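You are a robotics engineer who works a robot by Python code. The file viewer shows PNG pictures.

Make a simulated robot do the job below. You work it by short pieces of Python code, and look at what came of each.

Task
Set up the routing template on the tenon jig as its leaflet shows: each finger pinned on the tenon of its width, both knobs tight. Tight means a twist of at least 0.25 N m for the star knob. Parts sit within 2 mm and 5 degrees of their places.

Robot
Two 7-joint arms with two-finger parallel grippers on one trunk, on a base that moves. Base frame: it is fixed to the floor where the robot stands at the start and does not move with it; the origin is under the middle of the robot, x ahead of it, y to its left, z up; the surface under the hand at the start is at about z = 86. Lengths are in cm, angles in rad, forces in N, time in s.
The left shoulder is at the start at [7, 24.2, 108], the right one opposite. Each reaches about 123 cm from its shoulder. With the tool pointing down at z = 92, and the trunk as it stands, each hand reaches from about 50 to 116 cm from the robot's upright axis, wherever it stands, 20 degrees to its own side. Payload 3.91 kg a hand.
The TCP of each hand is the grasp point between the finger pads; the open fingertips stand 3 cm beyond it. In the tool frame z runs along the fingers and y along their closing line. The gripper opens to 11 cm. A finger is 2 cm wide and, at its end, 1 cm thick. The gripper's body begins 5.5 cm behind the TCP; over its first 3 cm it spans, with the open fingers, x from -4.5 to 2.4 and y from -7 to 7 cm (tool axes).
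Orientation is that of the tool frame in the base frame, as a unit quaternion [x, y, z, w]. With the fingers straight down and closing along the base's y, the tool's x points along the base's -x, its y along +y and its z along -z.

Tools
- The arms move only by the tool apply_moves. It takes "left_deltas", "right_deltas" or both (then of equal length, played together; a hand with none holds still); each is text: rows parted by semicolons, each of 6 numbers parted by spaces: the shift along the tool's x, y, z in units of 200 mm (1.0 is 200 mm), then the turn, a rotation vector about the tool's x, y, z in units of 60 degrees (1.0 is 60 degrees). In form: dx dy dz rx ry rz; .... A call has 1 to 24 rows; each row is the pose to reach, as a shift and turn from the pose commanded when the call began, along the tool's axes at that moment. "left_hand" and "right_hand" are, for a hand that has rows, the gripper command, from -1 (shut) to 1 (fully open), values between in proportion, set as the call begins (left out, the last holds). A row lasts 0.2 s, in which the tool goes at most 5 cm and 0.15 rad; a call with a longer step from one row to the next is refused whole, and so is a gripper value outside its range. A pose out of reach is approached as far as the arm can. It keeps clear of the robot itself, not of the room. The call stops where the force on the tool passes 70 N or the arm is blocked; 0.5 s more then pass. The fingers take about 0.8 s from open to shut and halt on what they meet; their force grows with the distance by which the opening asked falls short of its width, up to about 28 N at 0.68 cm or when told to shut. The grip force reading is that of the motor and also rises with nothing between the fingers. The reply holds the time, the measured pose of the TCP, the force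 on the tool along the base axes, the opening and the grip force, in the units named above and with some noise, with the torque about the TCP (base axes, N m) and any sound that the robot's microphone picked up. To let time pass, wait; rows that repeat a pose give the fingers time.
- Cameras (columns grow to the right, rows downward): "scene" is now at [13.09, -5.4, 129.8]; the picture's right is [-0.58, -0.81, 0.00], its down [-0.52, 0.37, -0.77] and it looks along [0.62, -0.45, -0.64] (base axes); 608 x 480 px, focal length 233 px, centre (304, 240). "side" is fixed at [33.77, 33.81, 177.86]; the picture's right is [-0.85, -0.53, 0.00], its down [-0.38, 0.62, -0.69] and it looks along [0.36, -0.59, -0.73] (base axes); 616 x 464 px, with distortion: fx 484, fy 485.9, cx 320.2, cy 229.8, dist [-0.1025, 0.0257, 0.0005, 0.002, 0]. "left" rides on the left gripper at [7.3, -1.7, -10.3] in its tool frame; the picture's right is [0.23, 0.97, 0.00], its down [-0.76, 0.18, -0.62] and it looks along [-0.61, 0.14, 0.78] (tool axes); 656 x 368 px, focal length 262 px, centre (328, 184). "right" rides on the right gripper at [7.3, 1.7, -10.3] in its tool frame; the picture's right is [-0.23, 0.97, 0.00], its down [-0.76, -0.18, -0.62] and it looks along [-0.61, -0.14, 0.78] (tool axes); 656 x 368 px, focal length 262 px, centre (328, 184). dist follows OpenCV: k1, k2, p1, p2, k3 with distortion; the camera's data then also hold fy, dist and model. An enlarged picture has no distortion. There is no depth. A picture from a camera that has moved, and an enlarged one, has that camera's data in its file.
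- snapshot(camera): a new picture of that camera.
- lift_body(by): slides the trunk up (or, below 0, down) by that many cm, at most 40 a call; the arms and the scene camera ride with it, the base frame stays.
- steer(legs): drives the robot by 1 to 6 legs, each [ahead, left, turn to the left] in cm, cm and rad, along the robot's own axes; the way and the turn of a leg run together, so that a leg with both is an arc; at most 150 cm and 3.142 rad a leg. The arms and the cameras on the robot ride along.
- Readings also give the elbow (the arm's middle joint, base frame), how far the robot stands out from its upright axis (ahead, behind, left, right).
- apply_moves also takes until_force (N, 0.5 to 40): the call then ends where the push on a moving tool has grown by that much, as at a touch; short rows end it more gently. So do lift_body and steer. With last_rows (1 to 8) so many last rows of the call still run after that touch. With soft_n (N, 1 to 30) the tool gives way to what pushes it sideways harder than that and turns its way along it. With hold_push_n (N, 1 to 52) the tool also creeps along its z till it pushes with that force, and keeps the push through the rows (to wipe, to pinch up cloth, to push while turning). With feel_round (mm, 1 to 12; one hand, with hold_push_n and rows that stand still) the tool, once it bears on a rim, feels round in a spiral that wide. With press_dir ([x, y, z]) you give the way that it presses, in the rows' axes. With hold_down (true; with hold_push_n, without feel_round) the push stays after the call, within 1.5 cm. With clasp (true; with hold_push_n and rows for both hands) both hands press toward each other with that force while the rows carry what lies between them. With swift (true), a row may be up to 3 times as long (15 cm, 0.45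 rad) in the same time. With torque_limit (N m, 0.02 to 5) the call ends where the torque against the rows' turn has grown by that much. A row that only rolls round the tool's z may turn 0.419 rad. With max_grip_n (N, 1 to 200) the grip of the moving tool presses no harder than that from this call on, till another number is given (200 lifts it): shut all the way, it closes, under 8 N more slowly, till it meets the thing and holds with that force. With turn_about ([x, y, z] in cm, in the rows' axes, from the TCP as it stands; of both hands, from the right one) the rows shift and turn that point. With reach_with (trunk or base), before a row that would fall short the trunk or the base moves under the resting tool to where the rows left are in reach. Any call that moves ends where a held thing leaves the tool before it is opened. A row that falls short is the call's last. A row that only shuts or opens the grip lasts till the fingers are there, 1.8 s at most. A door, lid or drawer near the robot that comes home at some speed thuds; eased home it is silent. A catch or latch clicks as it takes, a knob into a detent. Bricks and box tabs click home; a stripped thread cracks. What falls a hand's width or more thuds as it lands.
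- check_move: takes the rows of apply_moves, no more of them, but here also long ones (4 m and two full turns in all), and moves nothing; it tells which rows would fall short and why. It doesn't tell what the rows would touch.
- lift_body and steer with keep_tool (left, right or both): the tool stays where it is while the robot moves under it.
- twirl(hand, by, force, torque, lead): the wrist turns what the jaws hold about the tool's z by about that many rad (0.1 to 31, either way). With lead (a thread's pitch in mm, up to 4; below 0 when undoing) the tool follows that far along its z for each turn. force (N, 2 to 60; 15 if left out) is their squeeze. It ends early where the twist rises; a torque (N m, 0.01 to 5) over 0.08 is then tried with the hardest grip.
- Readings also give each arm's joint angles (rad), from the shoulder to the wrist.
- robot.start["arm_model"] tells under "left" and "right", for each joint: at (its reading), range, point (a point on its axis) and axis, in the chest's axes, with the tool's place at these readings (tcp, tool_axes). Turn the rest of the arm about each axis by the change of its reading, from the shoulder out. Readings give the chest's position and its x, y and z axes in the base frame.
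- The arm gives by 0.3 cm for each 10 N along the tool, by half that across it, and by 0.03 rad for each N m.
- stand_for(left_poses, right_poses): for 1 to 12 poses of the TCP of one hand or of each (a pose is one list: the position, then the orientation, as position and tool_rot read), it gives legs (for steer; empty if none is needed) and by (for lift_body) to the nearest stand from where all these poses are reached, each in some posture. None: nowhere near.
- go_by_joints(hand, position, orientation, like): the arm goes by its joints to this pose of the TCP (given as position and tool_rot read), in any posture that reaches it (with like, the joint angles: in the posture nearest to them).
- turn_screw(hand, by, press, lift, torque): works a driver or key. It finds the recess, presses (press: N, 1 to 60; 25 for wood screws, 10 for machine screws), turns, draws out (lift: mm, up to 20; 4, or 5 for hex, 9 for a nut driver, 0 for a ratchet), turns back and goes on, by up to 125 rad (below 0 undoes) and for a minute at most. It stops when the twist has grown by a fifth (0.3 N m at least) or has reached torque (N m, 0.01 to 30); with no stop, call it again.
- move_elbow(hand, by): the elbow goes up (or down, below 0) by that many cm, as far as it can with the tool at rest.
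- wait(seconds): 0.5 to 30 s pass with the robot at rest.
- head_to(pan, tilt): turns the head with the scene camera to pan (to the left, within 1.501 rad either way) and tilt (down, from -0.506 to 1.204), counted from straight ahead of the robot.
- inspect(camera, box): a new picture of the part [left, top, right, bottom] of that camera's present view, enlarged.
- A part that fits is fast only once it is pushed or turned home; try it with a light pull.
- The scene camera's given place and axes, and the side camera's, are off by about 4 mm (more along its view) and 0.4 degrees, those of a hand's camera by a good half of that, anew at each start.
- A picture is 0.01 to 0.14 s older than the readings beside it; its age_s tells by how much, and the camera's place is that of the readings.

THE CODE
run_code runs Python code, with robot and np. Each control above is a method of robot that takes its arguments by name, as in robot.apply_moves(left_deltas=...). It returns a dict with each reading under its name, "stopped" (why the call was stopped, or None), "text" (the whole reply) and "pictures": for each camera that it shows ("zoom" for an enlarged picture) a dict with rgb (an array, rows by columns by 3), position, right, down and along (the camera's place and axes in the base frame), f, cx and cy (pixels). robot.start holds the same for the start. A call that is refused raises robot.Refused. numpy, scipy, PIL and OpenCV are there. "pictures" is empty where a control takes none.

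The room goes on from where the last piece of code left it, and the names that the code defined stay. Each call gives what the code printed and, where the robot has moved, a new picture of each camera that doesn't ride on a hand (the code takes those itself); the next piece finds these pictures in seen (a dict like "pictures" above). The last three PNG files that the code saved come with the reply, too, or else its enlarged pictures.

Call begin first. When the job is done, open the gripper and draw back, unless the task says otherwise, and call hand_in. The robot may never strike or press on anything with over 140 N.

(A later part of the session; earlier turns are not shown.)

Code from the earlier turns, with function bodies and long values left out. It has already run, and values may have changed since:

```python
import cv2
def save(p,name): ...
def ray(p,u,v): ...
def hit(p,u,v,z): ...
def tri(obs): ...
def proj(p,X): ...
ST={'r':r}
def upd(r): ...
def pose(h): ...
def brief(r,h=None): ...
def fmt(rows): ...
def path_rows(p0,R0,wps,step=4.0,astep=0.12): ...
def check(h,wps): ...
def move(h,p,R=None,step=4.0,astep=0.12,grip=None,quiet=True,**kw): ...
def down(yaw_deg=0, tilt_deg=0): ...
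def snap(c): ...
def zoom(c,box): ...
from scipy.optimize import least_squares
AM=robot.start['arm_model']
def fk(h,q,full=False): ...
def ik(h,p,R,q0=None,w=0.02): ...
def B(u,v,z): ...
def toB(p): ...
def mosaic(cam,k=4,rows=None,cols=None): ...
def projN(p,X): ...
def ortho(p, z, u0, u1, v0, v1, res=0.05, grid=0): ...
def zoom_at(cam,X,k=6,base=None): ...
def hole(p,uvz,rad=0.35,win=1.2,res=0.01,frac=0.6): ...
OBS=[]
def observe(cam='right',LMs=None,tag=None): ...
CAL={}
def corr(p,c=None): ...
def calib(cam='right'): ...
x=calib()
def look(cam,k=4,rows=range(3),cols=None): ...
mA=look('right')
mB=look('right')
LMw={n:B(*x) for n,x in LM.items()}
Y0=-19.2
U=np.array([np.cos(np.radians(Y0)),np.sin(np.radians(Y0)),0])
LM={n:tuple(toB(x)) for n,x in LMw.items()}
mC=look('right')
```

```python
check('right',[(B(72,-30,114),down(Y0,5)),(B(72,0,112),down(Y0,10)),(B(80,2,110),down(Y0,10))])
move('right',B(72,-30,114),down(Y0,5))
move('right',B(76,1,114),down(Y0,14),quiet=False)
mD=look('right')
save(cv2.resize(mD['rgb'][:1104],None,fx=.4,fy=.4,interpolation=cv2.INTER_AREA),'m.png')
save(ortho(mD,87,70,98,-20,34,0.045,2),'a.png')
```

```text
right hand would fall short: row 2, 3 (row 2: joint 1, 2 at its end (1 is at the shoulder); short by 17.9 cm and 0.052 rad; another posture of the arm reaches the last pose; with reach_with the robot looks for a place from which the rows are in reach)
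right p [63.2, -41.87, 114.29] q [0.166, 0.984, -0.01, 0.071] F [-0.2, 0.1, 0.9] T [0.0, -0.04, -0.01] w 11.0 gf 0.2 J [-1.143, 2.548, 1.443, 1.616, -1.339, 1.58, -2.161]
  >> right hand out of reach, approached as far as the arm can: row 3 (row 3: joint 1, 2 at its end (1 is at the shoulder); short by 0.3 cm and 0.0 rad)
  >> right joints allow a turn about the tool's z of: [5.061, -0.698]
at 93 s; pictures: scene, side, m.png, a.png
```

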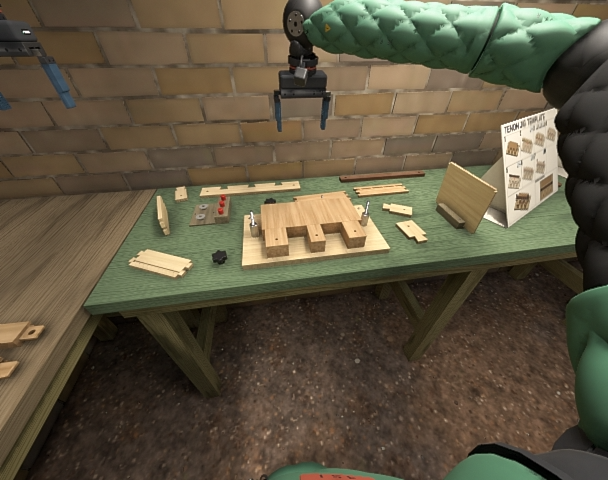

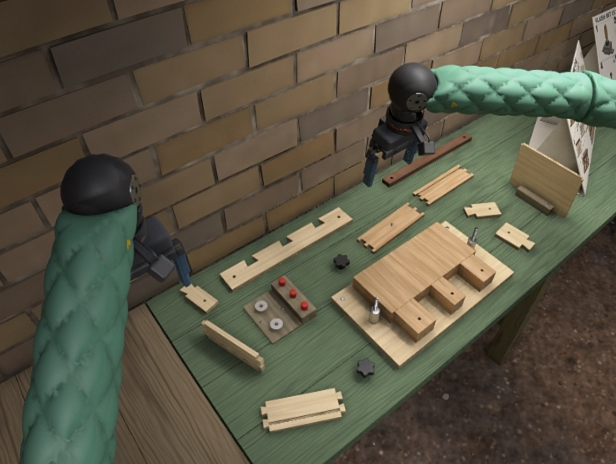

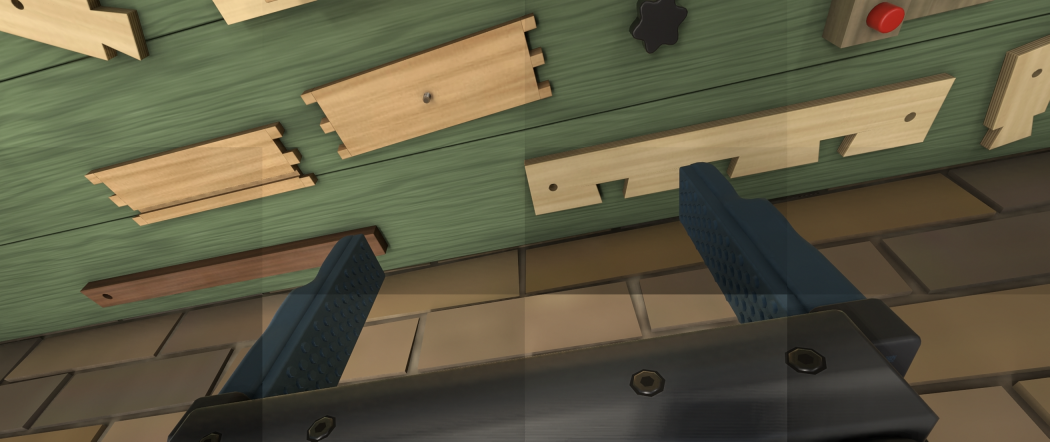

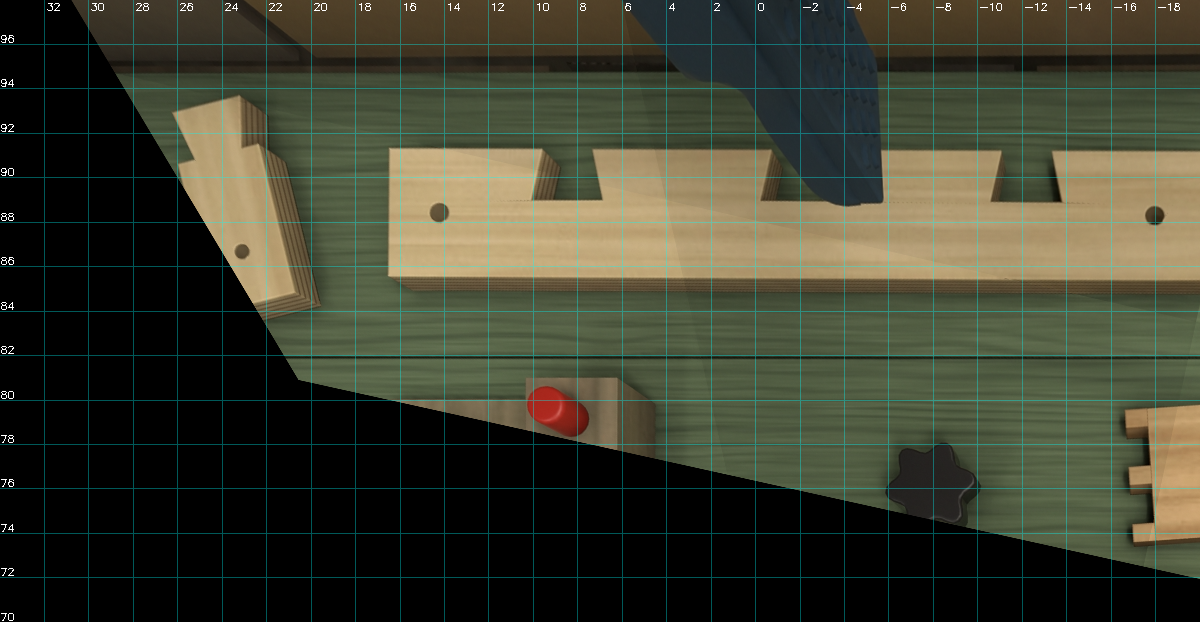

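```python
move('right',B(60,-35,118),down(-70,0),quiet=False)
rng=np.random.default_rng(0)
lo,hi=np.array(AM['right']['range']).T
for tgt in [B(55,-45,122),B(58,-19,97)]:
    print(toB(tgt))
    for i in range(25):
        q,e1,e2=ik('right',tgt,down(-110,0),q0=rng.uniform(lo,hi),w=0.002)
        if e1<0.1 and e2<0.01 and q[1]<1.57:
            print(q,'margin %.2f'%np.min(np.minimum(q-lo,hi-q)),toB(fk('right',q,True)[2][3]))
```

```text
right p [45.42, -52.83, 117.86] q [0.575, 0.818, 0.0, 0.004] F [0.9, 0.0, 0.1] T [-0.01, 0.0, 0.0] w 11.0 gf 0.0 J [-0.794, 2.262, 1.133, 1.862, -1.08, 1.609, -1.393]
  >> right joints allow a turn about the tool's z of: [4.538, -1.571]
[ 55. -45. 122.]
[ 2.609  0.984 -2.265  1.867 -1.017  1.647 -0.874] margin 0.30 [ 14.52  -73.879 135.26 ]
[ 1.942  1.079 -1.395  1.867 -1.23   1.987 -0.707] margin 0.02 [ 22.586 -76.625 119.674]
[ 2.792 -0.338  2.546  1.867  0.507  1.203 -2.289] margin 0.02 [ 18.283 -14.428 155.948]
[ 2.759 -0.381  2.491  1.867 -2.578 -1.232  0.8  ] margin 0.02 [ 19.541 -12.417 154.654]
[ 1.942  1.079 -1.395  1.867 -1.23   1.987 -0.707] margin 0.02 [ 22.586 -76.625 119.674]
[ 2.031  1.084 -1.508  1.867 -1.206  1.945 -0.723] margin 0.06 [ 21.516 -76.71  121.534]
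[ 2.759 -0.381  2.491  1.867  0.563  1.232 -2.341] margin 0.02 [ 19.532 -12.415 154.657]
[ 2.759 -0.381  2.491  1.867  0.563  1.232 -2.341] margin 0.02 [ 19.532 -12.415 154.657]
[ 2.716  0.924 -2.423  1.867  2.185 -1.569  2.217] margin 0.14 [ 12.932 -72.034 138.941]
[ 1.942  1.079 -1.395  1.867 -1.23   1.987 -0.707] margin 0.02 [ 22.586 -76.625 119.674]
[ 2.792 -0.338  2.546  1.867  0.507  1.203 -2.289] margin 0.02 [ 18.283 -14.428 155.949]
[ 2.759 -0.381  2.491  1.867 -2.578 -1.232  0.8  ] margin 0.02 [ 19.542 -12.416 154.653]
[ 58. -19.  97.]
[ 1.249  0.645 -1.023  2.008 -1.667  1.987 -0.312] margin 0.02 [ 39.847 -61.209  96.135]
[ 1.249  0.645 -1.023  2.008  1.475 -1.987  2.83 ] margin 0.02 [ 39.852 -61.203  96.135]
[ 1.521  0.729 -1.36   2.008  1.614 -1.744  2.837] margin 0.17 [ 39.074 -64.5   107.248]
[ 1.249  0.645 -1.023  2.008  1.475 -1.987  2.83 ] margin 0.02 [ 39.852 -61.203  96.134]
[ 1.816  0.736 -1.716  2.008  1.745 -1.51   2.811] margin 0.19 [ 37.731 -64.7   118.385]
[ 1.629  0.741 -1.491  2.008  1.662 -1.657  2.831] margin 0.17 [ 38.641 -64.921 111.359]
[ 1.993  0.702 -1.932  2.008 -1.31   1.366 -0.363] margin 0.51 [ 36.629 -63.32  125.21 ]
[ 2.131  0.65  -2.105  2.008 -1.227  1.243 -0.402] margin 0.46 [ 35.538 -61.185 130.889]
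[ 2.093  0.667 -2.057  2.008  1.89  -1.278  2.752] margin 0.25 [ 35.865 -61.873 129.305]
[ 2.452  0.385 -2.546  2.008  2.264 -0.883  2.507] margin 0.02 [ 31.515 -49.206 145.856]
[ 1.249  0.645 -1.023  2.008 -1.667  1.987 -0.312] margin 0.02 [ 39.847 -61.209  96.135]
[ 1.712  0.743 -1.591  2.008 -1.444  1.592 -0.318] margin 0.42 [ 38.259 -64.975 114.472]
[ 1.914  0.721 -1.836  2.008  1.791 -1.431  2.795] margin 0.21 [ 37.152 -64.084 122.153]
at 96 s; pictures: scene, side
```

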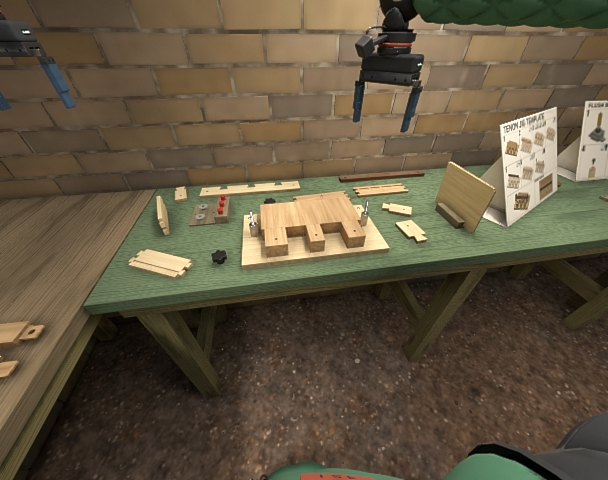

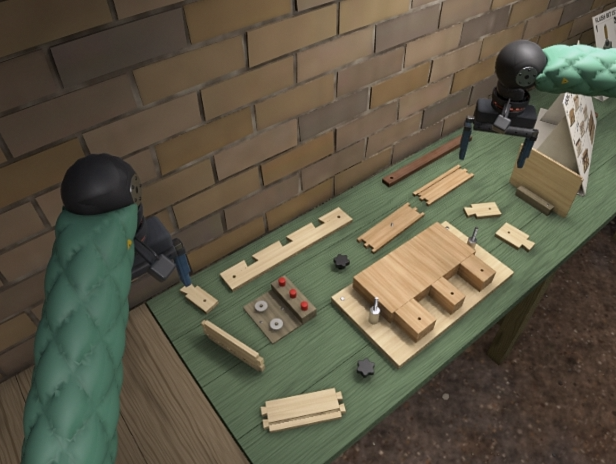

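```python
move('right',B(42,-58,126),down(-110,0),quiet=False)
tgt=B(45,-52,126)
q,e1,e2=ik('right',tgt,down(-110,0),q0=[2.4,1.1,-2.0,1.9,-1.1,1.7,-0.8]);print(q,e1,e2)
try:
    r=upd(robot.go_by_joints(hand='right',position=tgt.tolist(),orientation=down(-110,0).as_quat().tolist(),like=q.tolist()));brief(r,'right')
except robot.Refused as e: print('refused',e)
```

```text
right p [20.08, -68.67, 125.98] q [0.819, 0.574, 0.002, -0.001] F [-0.8, 0.1, 0.0] T [0.02, 0.0, -0.01] w 11.0 gf 0.1 J [-0.422, 1.794, 1.058, 1.981, -1.093, 2.025, -0.901]
  >> right joints allow a turn about the tool's z of: [4.014, -2.094]
[ 2.538  1.236 -1.961  1.964 -1.073  1.94  -0.823] 0.00031284029339671664 4.51937320025921e-06
refused it found no way there; nothing moved
at 99 s; pictures: scene, side
```

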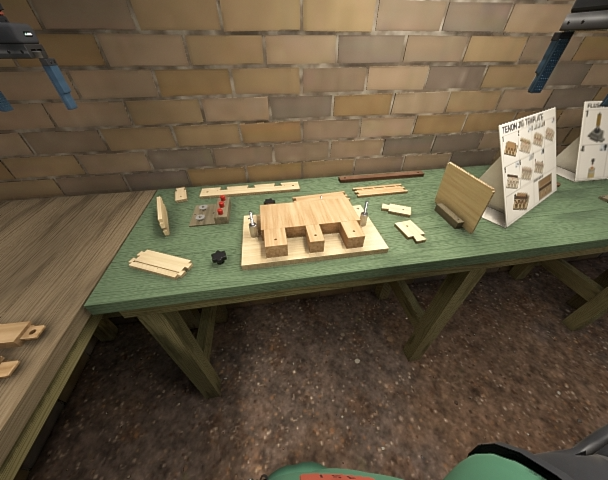

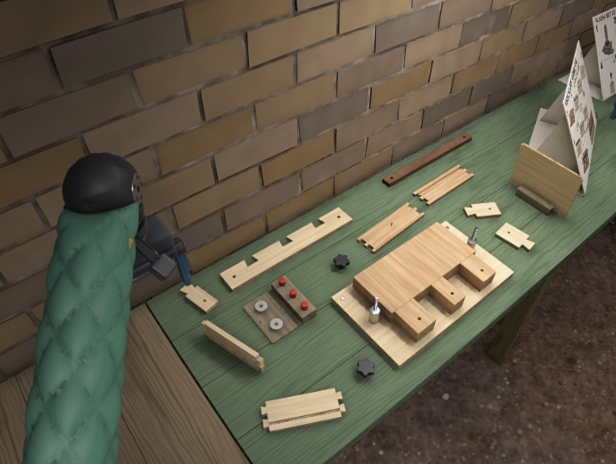

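```python
qa=np.array(ST['r']['right_joint angles'])
for t in np.linspace(0,1,7): 
    P,Rt,pts=fk('right',qa+(q-qa)*t,True);print(toB(P),toB(pts[3]))
for j1 in [0.2,0.8,1.4,2.0]:
    qq=np.array([j1,1.6,0.65-j1,1.95,-1.1,1.9,-0.85]);P,Rt,pts=fk('right',qq,True);print(j1,toB(P),Rt.apply([0,0,1]),toB(pts[3]))
```

```text
[ 40.371 -58.001 126.697] [  3.451 -82.281 121.89 ]
[ 37.5   -63.411 124.477] [ -1.922 -83.488 117.998]
[ 37.441 -65.165 120.93 ] [ -2.488 -84.151 112.683]
[ 40.108 -62.87  118.646] [  1.24  -84.129 109.482]
[ 43.475 -58.025 119.11 ] [  6.634 -83.401 110.779]
[ 45.443 -53.422 121.92 ] [ 10.128 -82.075 116.762]
[ 45. -52. 126.] [  8.736 -80.347 125.335]
0.2 [ 39.6   -64.839 122.919] [ 0.226  0.181 -0.957] [ -1.798 -84.144 112.627]
0.8 [ 39.065 -65.593 122.65 ] [ 0.232  0.184 -0.955] [ -2.614 -84.186 112.181]
1.4 [ 38.779 -66.127 122.131] [ 0.239  0.196 -0.951] [ -3.035 -84.234 111.352]
2.0 [ 38.851 -66.256 121.547] [ 0.244  0.212 -0.946] [ -2.914 -84.271 110.431]
at 99 s; pictures: none, as the robot has not moved
```

```python
def goq(h,qq):
    P,Rt=fk(h,qq);P0,_=fk(h,ST['r'][h+'_joint angles']);P=P+(pose(h)[0]-P0)
    try:
        r=upd(robot.go_by_joints(hand=h,position=P.tolist(),orientation=Rt.as_quat().tolist(),like=list(map(float,qq))));brief(r,h);return True
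    except robot.Refused as e: print('refused',e);return False
for qq in [[0.6,1.6,0.05,1.95,-1.1,1.85,-0.85],[1.8,1.5,-1.17,1.95,-1.1,1.85,-0.85],[2.35,1.15,-1.85,1.9,-1.1,1.8,-0.8]]:
    if not goq('right',np.array(qq)): break
print(toB(pose('right')[0]))
```

```text
right p [17.5, -75.04, 122.38] q [0.859, 0.482, 0.17, -0.014] F [-0.3, 0.9, 0.4] T [0.02, 0.02, 0.01] w 11.0 gf 0.1 J [0.518, 1.946, -0.131, 1.951, -0.901, 1.532, -1.052]
right p [21.46, -72.62, 121.2] q [0.839, 0.517, 0.165, -0.033] F [-0.6, -0.5, -0.3] T [-0.04, 0.01, 0.0] w 11.0 gf 0.1 J [0.307, 1.916, 0.059, 1.957, -0.895, 1.52, -1.059]
refused it found no way there; nothing moved
[ 44.149 -61.523 121.2  ]
at 105 s; pictures: scene, side
```

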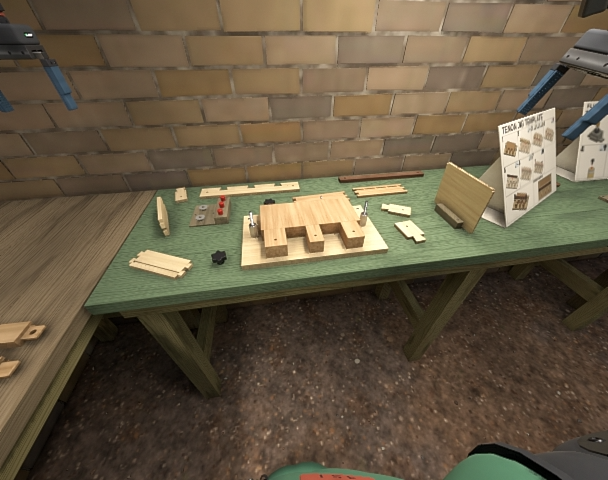

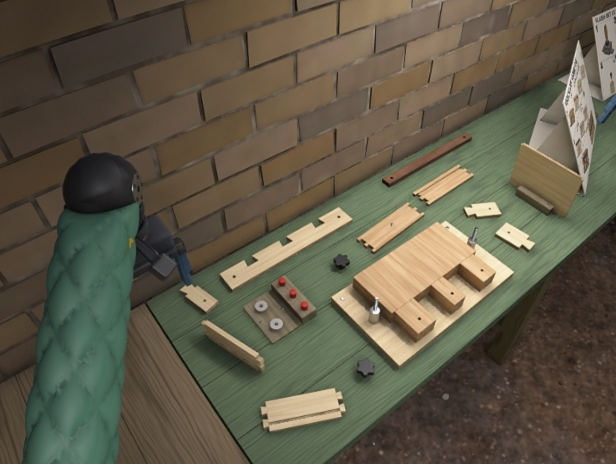

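```python
qa=np.array(ST['r']['right_joint angles'])
tgt=B(58,-30,114)
q,e1,e2=ik('right',tgt,down(-110,0),q0=[2.1,0.8,-1.9,1.9,-1.2,1.6,-0.6]);print(q,e1,e2)
for t in np.linspace(0,1,9): 
    P,Rt,pts=fk('right',qa+(q-qa)*t,True);print(toB(P),toB(pts[3]))
```

```text
[ 2.17   0.867 -1.853  1.928 -1.149  1.615 -0.569] 0.00010826533029489717 1.8113160967375676e-06
[ 43.2   -61.029 121.643] [ -6.318 -80.713 127.579]
[ 43.025 -63.633 117.089] [ -6.741 -82.887 119.997]
[ 44.856 -62.725 112.691] [ -3.967 -84.007 113.328]
[ 48.061 -58.779 109.565] [  1.381 -84.048 108.713]
[ 51.616 -52.664 108.2  ] [  8.299 -83.026 106.967]
[ 54.597 -45.524 108.428] [ 15.567 -80.989 108.465]
[ 56.548 -38.617 109.711] [ 21.929 -78.022 113.106]
[ 57.553 -33.129 111.58 ] [ 26.274 -74.229 120.345]
[ 58. -30. 114.] [ 27.776 -69.731 129.295]
at 105 s; pictures: none, as the robot has not moved
```

```python
r=upd(robot.lift_body(by=15));print(r['chest position'])
qa=np.array(ST['r']['right_joint angles'])
tgt=B(58,-28,123)
q,e1,e2=ik('right',tgt,down(-110,0),q0=[2.1,0.8,-1.9,1.9,-1.2,1.6,-0.6]);print(q,e1,e2)
for t in np.linspace(0,1,9): 
    P,Rt,pts=fk('right',qa+(q-qa)*t,True);print(toB(P),toB(pts[3]))
try:
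    r=upd(robot.go_by_joints(hand='right',position=tgt.tolist(),orientation=down(-110,0).as_quat().tolist(),like=q.tolist()));brief(r,'right')
except robot.Refused as e: print('refused',e)
```

```text
[-9.69, -3.03, 123.16]
[ 2.115  0.849 -1.879  1.975 -1.202  1.537 -0.519] 0.0001493057167864622 6.006199914896154e-06
[ 43.361 -61.295 136.554] [ -6.138 -80.863 142.164]
[ 43.379 -63.73  131.299] [ -6.438 -83.072 134.482]
[ 45.357 -62.489 126.252] [ -3.579 -84.185 127.696]
[ 48.619 -58.087 122.515] [  1.839 -84.179 122.92 ]
[ 52.117 -51.465 120.535] [  8.851 -83.073 120.96 ]
[ 54.939 -43.857 120.093] [ 16.279 -80.926 122.197]
[ 56.683 -36.613 120.602] [ 22.903 -77.828 126.56 ]
[ 57.533 -30.998 121.571] [ 27.636 -73.895 133.553]
[ 58. -28. 123.] [ 29.654 -69.254 142.346]
right p [45.51, -45.53, 122.99] q [0.82, 0.572, -0.002, -0.001] F [0.4, 0.1, -0.6] T [0.04, 0.01, 0.01] w 11.0 gf 0.0 J [2.075, 0.867, -1.808, 2.0, -1.222, 1.58, -0.485]
at 115 s; pictures: scene, side
```

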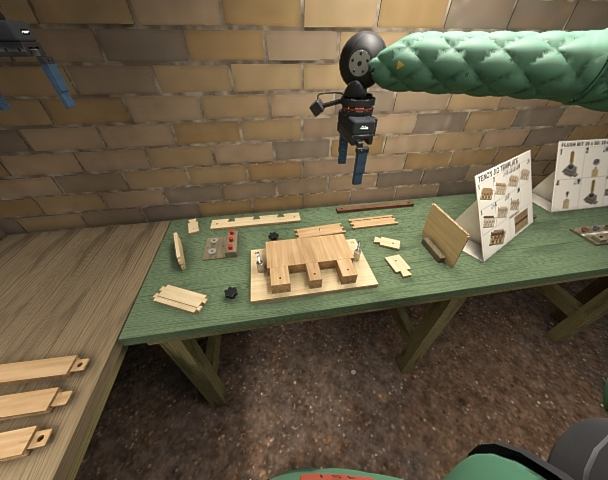

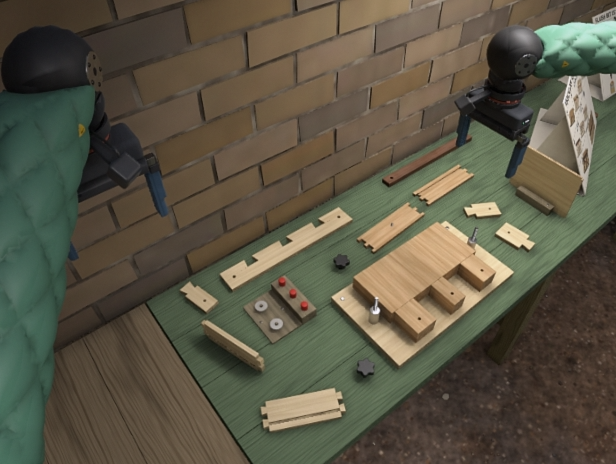

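```python
OBS_old=OBS;OBS=[]
def observe(cam='right',LMs=None,verbose=False):
    r=upd(robot.wait(seconds=0.6))
    base=snap(cam);base['cam']=cam;vid=len(set(o['vid'] for o in OBS))
    for n,x in (LMs or LM).items():
        z=zoom_at(cam,B(*x),base=corr(base))
        if z is None: continue
        zc=corr(z);h=hole(zc,x)
        if h is None: continue
        px=proj(zc,B(*h[0]))
        OBS.append(dict(n=n,vid=vid,cam=cam,p={k:v for k,v in z.items() if k!='rgb'},px=px,r={k:v for k,v in r.items() if k not in('text','pictures')}))
        print(vid,n,h[0][:2],end=' | ')
    print(r.get(cam+'_joint angles'))
for (u,v,z,yaw,tilt) in [(52,-15,114,-110,0),(52,-15,112,-65,0),(50,-16,112,Y0,0),(50,-15,103,Y0,0),(54,-20,112,Y0,-20),(47,-18,108,Y0,12),(52,-22,104,-110,0),(53,-18,112,-155,0),(53,-20,112,-200,0),(52,-21,104,-200,0),(58,-20,110,-200,10),(52,-24,113,-260,0),(52,-22,108,-289,0)]:
    r=move('right',B(u,v,z),down(yaw,tilt))
    if np.linalg.norm(pose('right')[0]-B(u,v,z))>1: brief(r,'right')
    observe()
x=calib()
```

```text
0 h2 [ 51.146 -18.744] | 0 h3 [ 51.128 -29.   ] | [1.997, 0.684, -1.84, 2.142, -1.3, 1.401, -0.199]
1 h2 [ 51.027 -18.814] | 1 h3 [ 51.025 -29.098] | [1.918, 0.695, -1.794, 2.15, -1.354, 1.426, -0.956]
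2 h1 [51.018 -8.507] | 2 h2 [ 51.019 -18.782] | 2 h3 [ 51.022 -29.108] | [1.88, 0.724, -1.738, 2.194, -1.367, 1.471, -1.73]
3 h1 [50.953 -8.643] | 3 h2 [ 50.982 -18.85 ] | 3 h3 [ 51.015 -29.15 ] | [1.773, 0.698, -1.822, 2.204, -1.522, 1.377, -1.686]
4 h1 [51.038 -8.662] | 4 h2 [ 51.047 -18.942] | 4 h3 [ 51.057 -29.248] | [1.824, 0.735, -1.74, 1.981, -1.089, 1.623, -1.95]
5 h1 [51.081 -8.691] | 5 h2 [ 51.087 -18.885] | 5 h3 [ 51.096 -29.151] | [1.874, 0.791, -1.808, 2.368, -1.653, 1.398, -1.588]
6 h2 [ 51.096 -18.874] | 6 h3 [ 51.085 -29.089] | [1.796, 0.833, -1.831, 2.196, -1.513, 1.405, -0.244]
7 h1 [51.103 -8.654] | 7 h2 [ 51.116 -18.928] | 7 h3 [ 51.124 -29.181] | [1.902, 0.747, -1.784, 2.142, -1.363, 1.454, 0.557]
8 h1 [51.056 -8.477] | 8 h2 [ 51.058 -18.817] | 8 h3 [ 51.053 -29.105] | [1.951, 0.782, -1.84, 2.155, -1.354, 1.426, 1.304]
9 h1 [51.064 -8.636] | 9 h2 [ 51.091 -18.922] | 9 h3 [ 51.114 -29.136] | [1.869, 0.796, -1.908, 2.192, -1.478, 1.353, 1.342]
10 h1 [51.186 -8.677] | 10 h2 [ 51.217 -18.957] | 10 h3 [ 51.243 -29.17 ] | [1.881, 0.721, -1.843, 1.962, -1.222, 1.484, 1.162]
11 h1 [51.156 -8.726] | 11 h2 [ 51.156 -19.045] | 11 h3 [ 51.153 -29.333] | [2.054, 0.85, -1.936, 2.19, -1.318, 1.398, 2.297]
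12 h1 [51.003 -8.778] | 12 h2 [ 50.999 -18.997] | [2.023, 0.789, -2.009, 2.185, -1.372, 1.307, 2.838]
cal [ 0.254 -0.252  0.035] [-0.48   0.3   -1.059] rms 0.05198181290707712
h1 [51.026 -8.515 91.773]
h2 [ 51.071 -18.892  91.7  ]
h3 [ 51.115 -29.3    91.73 ]
0 h2 [-0.061  0.07 ];0 h3 [-0.029  0.063];1 h2 [0.013 0.009];1 h3 [0.033 0.002];2 h1 [-0.093  0.022];2 h2 [-0.077  0.007];2 h3 [-0.033  0.015];3 h1 [0.031 0.062];3 h2 [0.032 0.014];3 h3 [ 0.085 -0.008];4 h1 [ 0.013 -0.032];4 h2 [ 0.019 -0.031];4 h3 [ 0.028 -0.03 ];5 h1 [ 0.066 -0.062];5 h2 [-0.019 -0.081];5 h3 [-0.034 -0.063];6 h2 [0.011 0.048];6 h3 [0.037 0.042];7 h1 [-0.078 -0.017];7 h2 [-0.067 -0.045];7 h3 [-0.039 -0.032];8 h1 [ 0.118 -0.076];8 h2 [ 0.063 -0.096];8 h3 [ 0.081 -0.107];9 h1 [ 0.032 -0.029];9 h2 [-0.005 -0.031];9 h3 [ 0.034 -0.015];10 h1 [-0.018  0.046];10 h2 [-0.055  0.036];10 h3 [-0.005  0.06 ];11 h1 [0.054 0.01 ];11 h2 [0.024 0.058];11 h3 [0.004 0.09 ];12 h1 [-0.073  0.054];12 h2 [-0.092  0.047];
sd [0.042 0.05  0.066 0.001 0.002 0.002 0.028 0.026 0.045 0.008 0.009 0.045 0.027 0.024 0.045]
at 145 s; pictures: scene, side, 311_zoom.png, 315_zoom.png, 316_zoom.png
```

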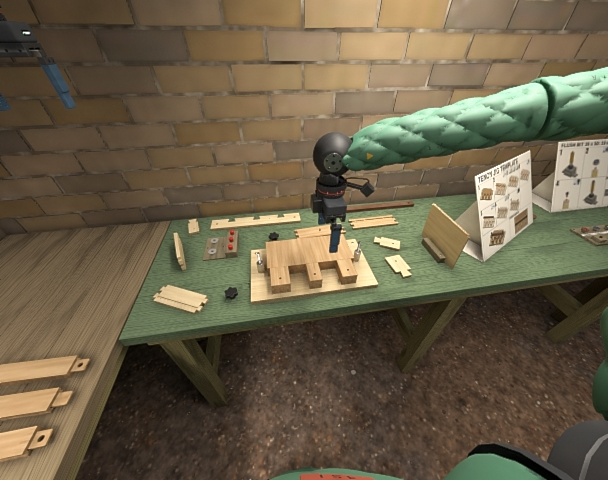

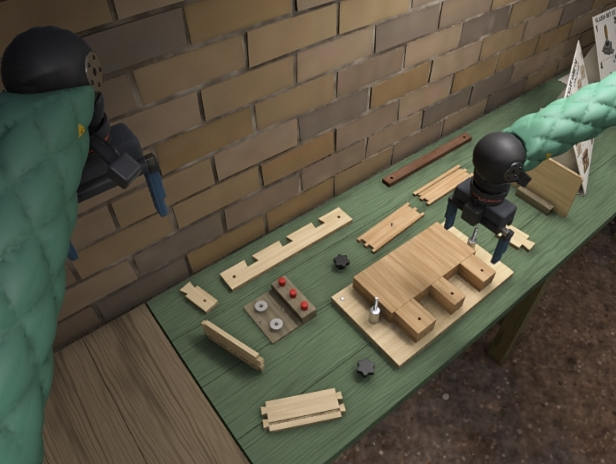

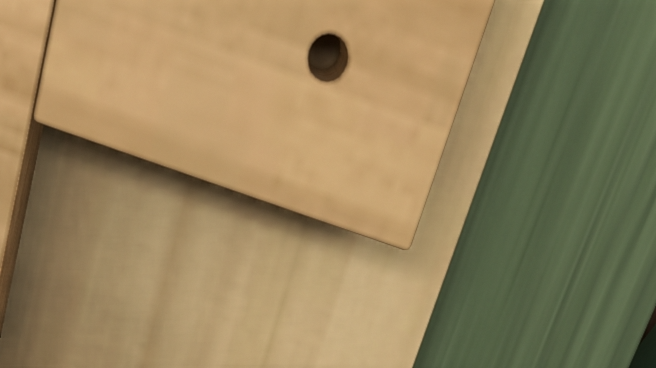

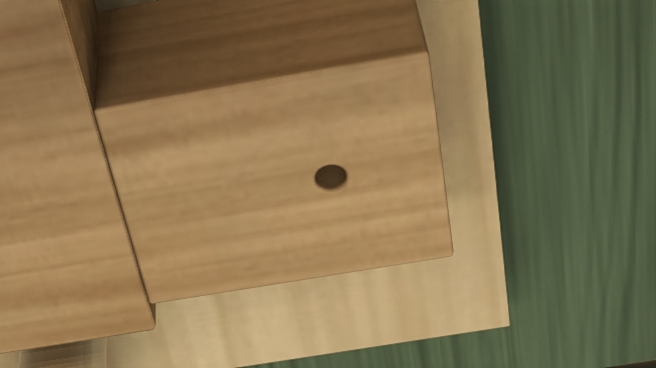

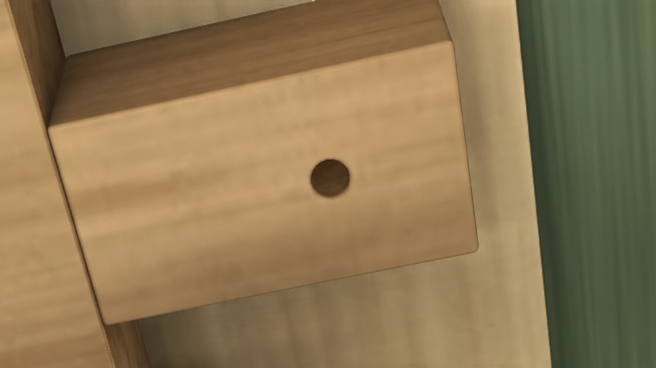

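```python
def calib2(cam,ob):
    names=sorted(set(o['n'] for o in ob));vids=sorted(set(o['vk'] for o in ob));nn=len(names)
    def f(x):
        res=[]
        for o in ob:
            i=names.index(o['n']);X=x[6+3*i:9+3*i];j=6+3*nn+6*vids.index(o['vk'])
            q=corr(o['p'],x[:6]+x[j:j+6]);d=(X-q['position'])@q['along']
            res+=list((proj(q,X)-o['px'])*d/q['f']/0.006)
        e=x[6+3*nn:].reshape(-1,6)
        return np.r_[res,(e[:,:3]/0.04).ravel(),(e[:,3:]/0.0015).ravel(),x[:3]/0.3,x[3:6]/0.01]
    s=least_squares(f,np.r_[np.zeros(6),np.concatenate([B(*LM[n]) for n in names]),np.zeros(6*len(vids))])
    print('cal',s.x[:3],np.degrees(s.x[3:6]),'chi2',2*s.cost,'n',2*len(ob))
    for i,n in enumerate(names): print(n,toB(s.x[6+3*i:9+3*i]))
    J=s.jac;sd=np.sqrt(np.diag(np.linalg.inv(J.T@J)));print('sd',sd[:3],np.degrees(sd[3:6]),sd[6:9])
    return s.x
for o in OBS_old:o['vk']=('a',o['vid'])
for o in OBS:o['vk']=('b',o['vid'])
x=calib2('right',OBS_old+OBS)
CAL['right']=x[:6]
move('right',B(57,-26,108),down(-200,0));move('right',B(57,-33,106),down(-110,0))
mE=look('right',rows=range(2))
move('right',B(57,-35,106),down(Y0,0))
mF=look('right',rows=range(2))
save(cv2.resize(mE['rgb'][:736,700:1900],None,fx=.8,fy=.8,interpolation=cv2.INTER_AREA),'a.png')
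save(cv2.resize(mF['rgb'][:736,700:1900],None,fx=.8,fy=.8,interpolation=cv2.INTER_AREA),'b.png')
```

```text
cal [ 0.182 -0.022 -0.008] [-0.136  0.16  -0.303] chi2 89.48893188805152 n 138
h1 [51.181 -8.482 91.822]
h2 [ 51.076 -18.883  91.813]
h3 [ 50.971 -29.292  91.811]
sd [0.031 0.065 0.086] [0.057 0.101 0.126] [0.031 0.027 0.093]
at 156 s; pictures: scene, side, a.png, b.png
```

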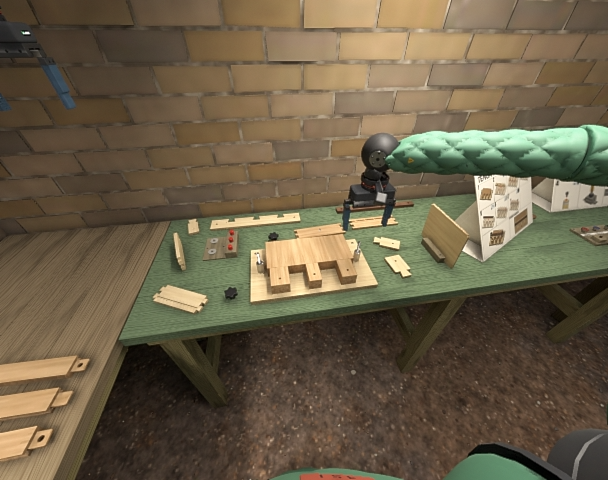

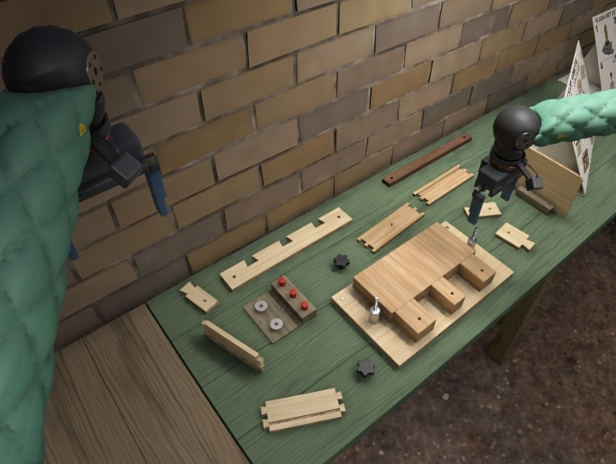

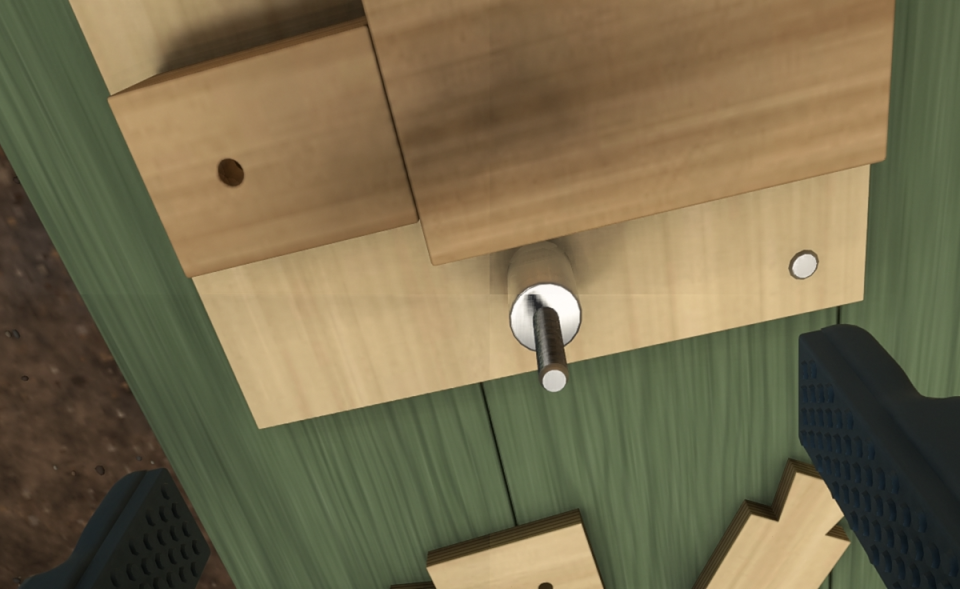

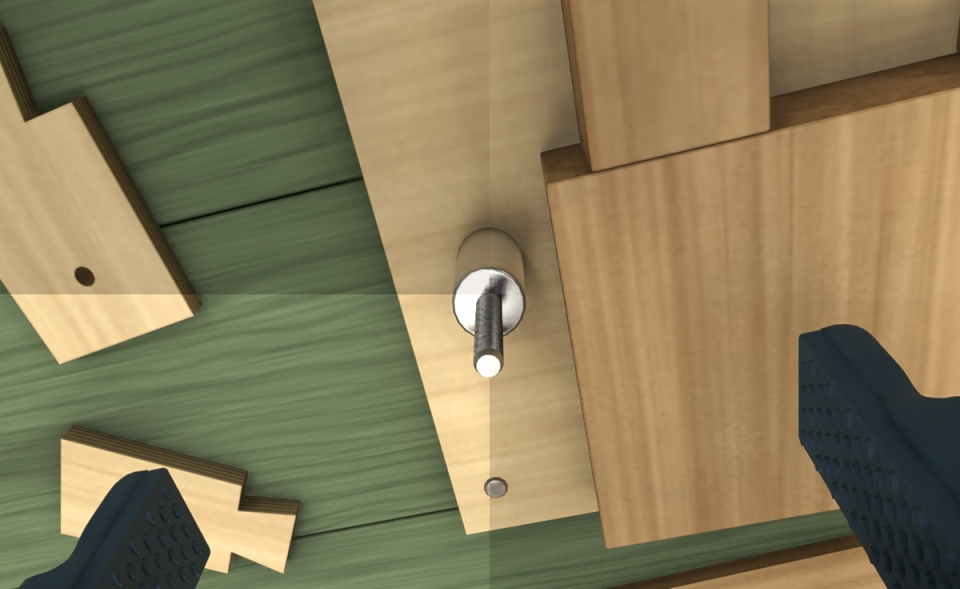

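```python
LM={n:tuple(toB(x[6+3*i:9+3*i])) for i,n in enumerate(['h1','h2','h3'])}
cv=lambda a,b:(a/0.8+700,b/0.8)
for n,a,b in [('studtop',(554,380),(488.5,365.5)),('collar',(545.5,317),(489,303)),('screw',(804,265),(496,488)),('wpcorner',(885,160),(608,548)),('basecorner',(863,299),(467,534)),('wpc2',(432,264),(548,184))]:
    X,e=tri([(mE,*cv(*a)),(mF,*cv(*b))]);print(n,toB(X),e)
move('right',B(55,-50,120),down(-70,0))
for (u,v,z,yaw,tilt) in [(55,10,120,Y0,0),(50,-18,112,Y0,0),(50,-20,103,Y0,0),(54,-16,112,Y0,-20),(47,-18,108,Y0,12),(52,-20,112,25,0),(52,-24,112,70,0),(52,-16,104,70,0),(53,-18,112,115,0),(53,-18,112,160,0),(52,-17,104,160,0),(58,-18,110,160,10),(52,-14,113,220,0),(52,-15,108,250,0)]:
    r=move('left',B(u,v,z),down(yaw,tilt))
    if np.linalg.norm(pose('left')[0]-B(u,v,z))>1: brief(r,'left')
    observe('left')
for o in OBS:o['vk']=('b',o['vid'])
xl=calib2('left',[o for o in OBS if o['cam']=='left'])
```

```text
studtop [ 58.343 -35.225  96.068] [0.08170264211387511, 0.08170264211388281]
collar [ 58.347 -35.226  91.678] [0.08887500792017854, 0.08887500792019573]
screw [ 66.96  -36.95   87.891] [0.09506791920049744, 0.0950679192004831]
wpcorner [ 67.932 -33.066  91.853] [0.11558959268574374, 0.1155895926857292]
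basecorner [ 68.951 -38.636  87.766] [0.09985756242090177, 0.09985756242089776]
wpc2 [ 55.492 -32.918  91.811] [0.06734144536491792, 0.06734144536492913]
[1.946, 0.874, -1.689, 2.108, -1.286, 1.592, -1.894]
13 h1 [50.586 -8.495] | 13 h2 [ 50.497 -18.879] | 13 h3 [ 50.41  -29.267] | [1.852, 0.353, -1.709, 2.009, -1.356, 1.424, -1.492]
14 h1 [50.643 -8.483] | 14 h2 [ 50.544 -18.922] | 14 h3 [ 50.449 -29.356] | [1.77, 0.305, -1.792, 1.991, -1.471, 1.344, -1.461]
15 h1 [50.789 -8.354] | 15 h2 [ 50.709 -18.849] | 15 h3 [ 50.629 -29.351] | [1.758, 0.382, -1.669, 1.824, -1.07, 1.538, -1.705]
16 h1 [50.587 -8.562] | 16 h2 [ 50.515 -18.965] | 16 h3 [ 50.447 -29.38 ] | [1.881, 0.328, -1.796, 2.15, -1.599, 1.36, -1.299]
17 h1 [50.874 -8.725] | 17 h2 [ 50.779 -19.18 ] | [1.874, 0.311, -1.737, 1.939, -1.332, 1.405, -0.763]
18 h1 [51.184 -8.915] | 18 h2 [ 51.089 -19.341] | [1.932, 0.23, -1.789, 1.885, -1.281, 1.337, 0.033]
19 h2 [ 51.024 -19.44 ] | [1.869, 0.356, -1.89, 2.004, -1.405, 1.264, 0.017]
20 h1 [51.488 -8.922] | 20 h2 [ 51.407 -19.298] | 20 h3 [ 51.319 -29.703] | [1.99, 0.319, -1.866, 1.948, -1.258, 1.293, 0.75]
21 h1 [51.553 -8.493] | 21 h2 [ 51.454 -18.95 ] | 21 h3 [ 51.351 -29.439] | [2.068, 0.298, -1.948, 1.95, -1.192, 1.211, 1.51]
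22 h1 [51.646 -8.53 ] | 22 h2 [ 51.544 -18.943] | 22 h3 [ 51.438 -29.385] | [2.0, 0.286, -2.028, 1.995, -1.314, 1.117, 1.566]
23 h1 [51.49  -8.371] | 23 h2 [ 51.399 -18.767] | 23 h3 [ 51.31  -29.178] | [1.965, 0.291, -1.936, 1.777, -1.068, 1.304, 1.333]
24 h2 [ 51.174 -18.678] | 24 h3 [ 51.084 -29.138] | [2.231, 0.309, -2.108, 2.023, -1.089, 1.066, 2.475]
25 h2 [ 50.901 -18.509] | 25 h3 [ 50.806 -28.95 ] | [2.251, 0.216, -2.227, 2.014, -1.059, 0.932, 2.986]
cal [-0.086  0.291  0.411] [ 0.051  0.079 -0.173] chi2 64.82770143232548 n 66
h1 [51.074 -8.531 91.758]
h2 [ 51.021 -18.923  91.753]
h3 [ 50.968 -29.325  91.76 ]
sd [0.043 0.086 0.123] [0.079 0.148 0.184] [0.04  0.038 0.129]
at 191 s; pictures: scene, side, 413_zoom.png, 417_zoom.png, 418_zoom.png
```

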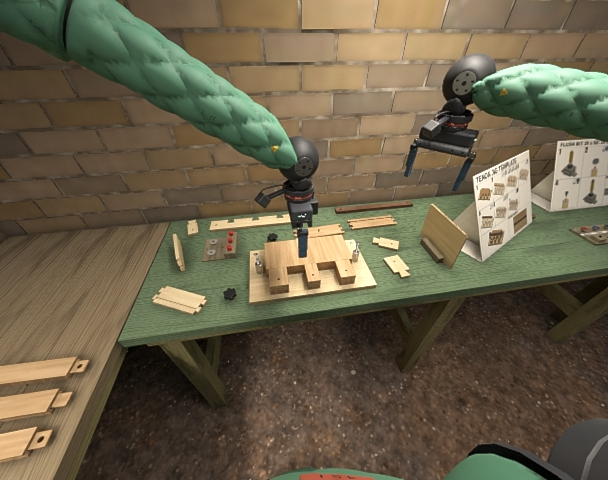

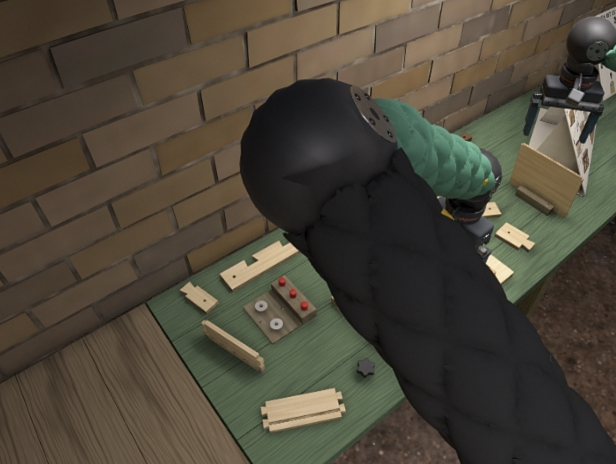

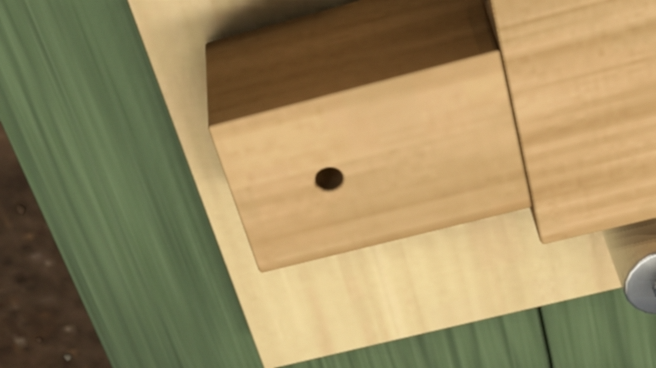

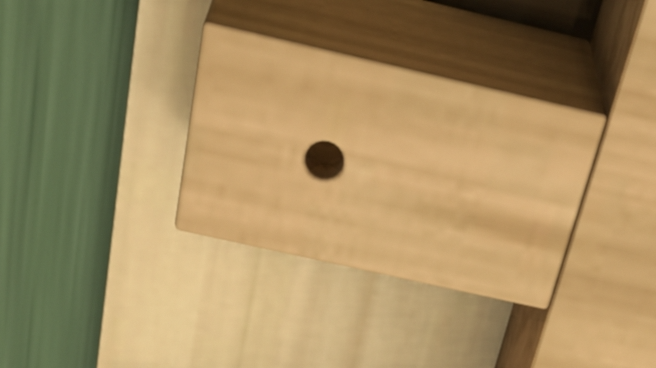

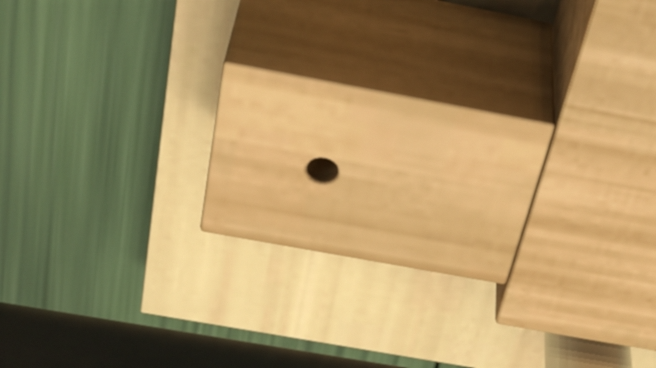

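```python
CAL['left']=xl[:6]
LM={n:tuple((np.array(LM[n])+toB(xl[6+3*i:9+3*i]))/2) for i,n in enumerate(['h1','h2','h3'])}
move('left',B(55,-8,110),down(160,0));move('left',B(57,-4,106),down(70.8,0))
mG=look('left',rows=range(2))
move('left',B(56,0,107),down(Y0,0))
mH=look('left',rows=range(2))
move('left',B(73,11,108),down(Y0,0))
mI=look('left',rows=range(2))
save(cv2.resize(mG['rgb'][:736,700:1900],None,fx=.8,fy=.8,interpolation=cv2.INTER_AREA),'a.png')
save(cv2.resize(mH['rgb'][:736,700:1900],None,fx=.8,fy=.8,interpolation=cv2.INTER_AREA),'b.png')
save(cv2.resize(mI['rgb'][:736,700:1900],None,fx=.8,fy=.8,interpolation=cv2.INTER_AREA),'c.png')
```

```text
at 204 s; pictures: scene, side, a.png, b.png, c.png
```

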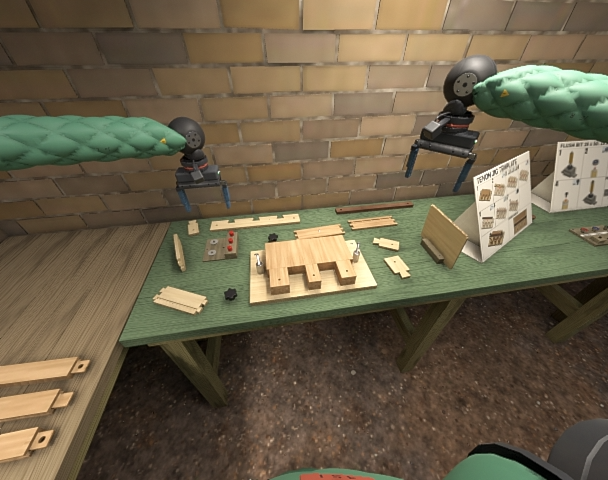

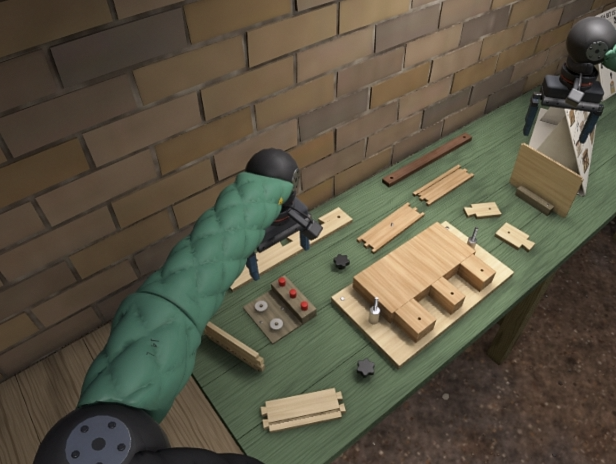

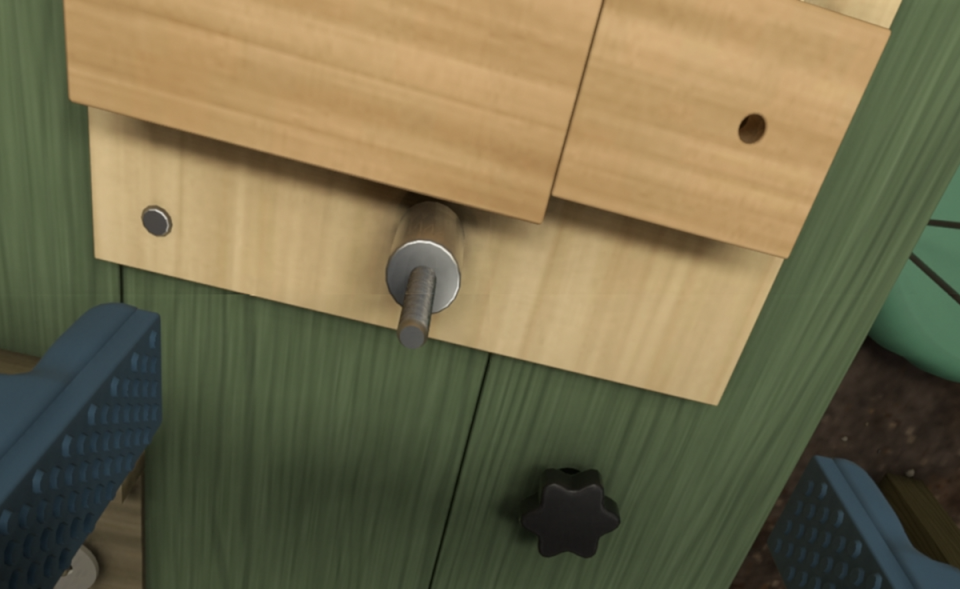

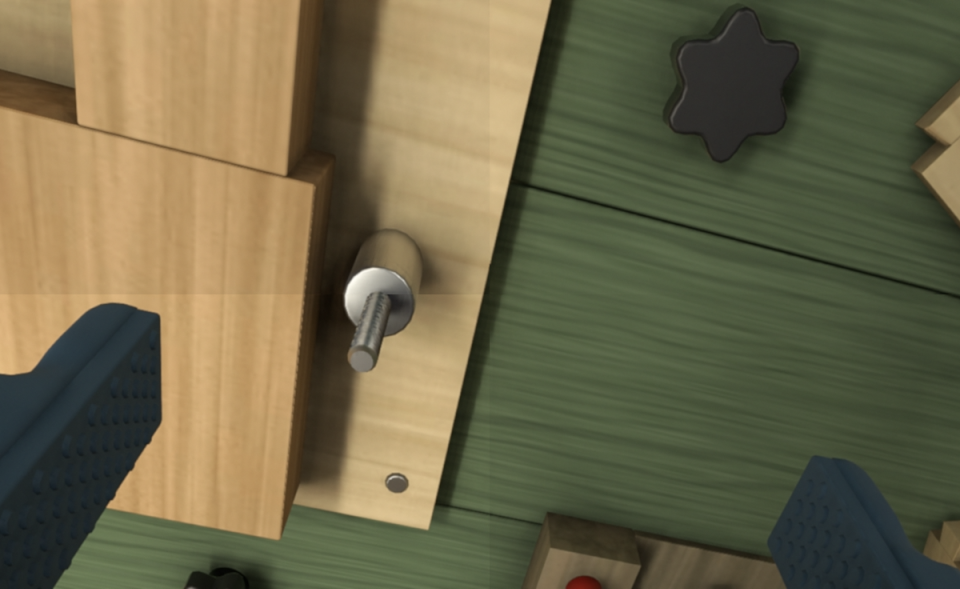

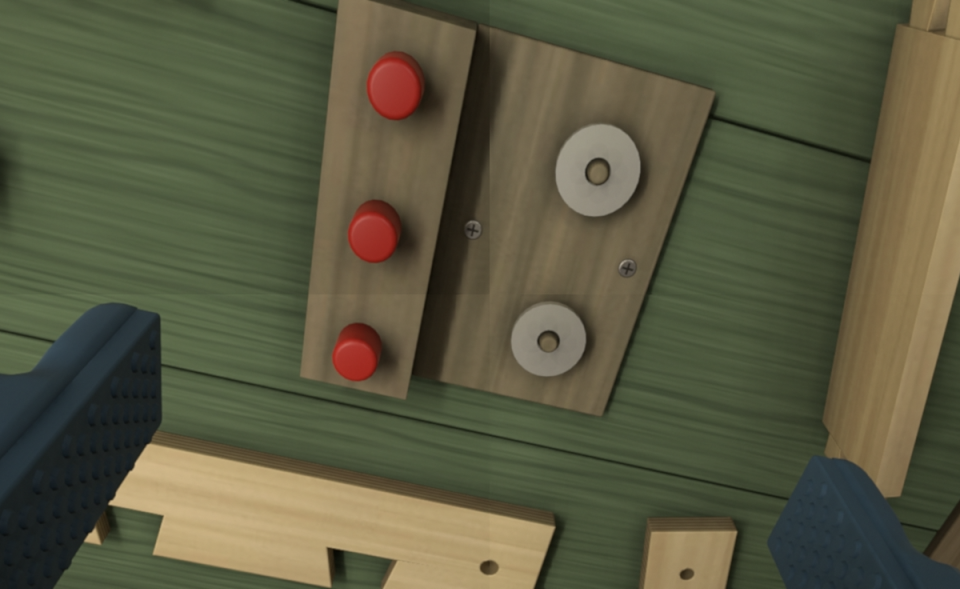

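```python
for n,a,b in [('studtop',(412,335),(362,359)),('collar',(423,277),(380,301)),('screw',(155,220),(397,484)),('wpcorner',(70,100),(281,538)),('basecorner',(95,258),(429,528)),('wpc2',(542,222),(315,183)),('knobtop',(571.5,521),(734,86))]:
    X,e=tri([(mG,*cv(*a)),(mH,*cv(*b))]);print(n,toB(X),e)
move('left',B(66,11,101),down(Y0,35))
mJ=look('left',rows=range(2))
save(cv2.resize(mJ['rgb'][:736,700:1900],None,fx=.8,fy=.8,interpolation=cv2.INTER_AREA),'a.png')
move('left',B(80,18,108),down(Y0,5))
mK=look('left',rows=range(3))
move('left',B(80,-2,116),down(Y0,12))
mL=look('left',rows=range(2))
save(ortho(mK,87.2,76,98,8,34,0.03,2),'b.png')
save(ortho(mL,87.2,76,98,-24,22,0.04,2),'c.png')
```

```text
studtop [58.733 -2.728 95.863] [0.12320096685676714, 0.12320096685675765]
collar [58.734 -2.705 91.501] [0.11896483756372284, 0.1189648375637042]
screw [67.44  -1.138 87.657] [0.10483324847876628, 0.10483324847876883]
wpcorner [68.33  -4.988 91.525] [0.1295048076276636, 0.12950480762766609]
basecorner [69.366  0.551 87.583] [0.14388768771692165, 0.1438876877169564]
wpc2 [55.817 -4.968 91.554] [0.10325069713118747, 0.10325069713118668]
knobtop [51.215  6.39  88.359] [0.11228668047343636, 0.11228668047342796]
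at 210 s; pictures: scene, side, a.png, b.png, c.png
```

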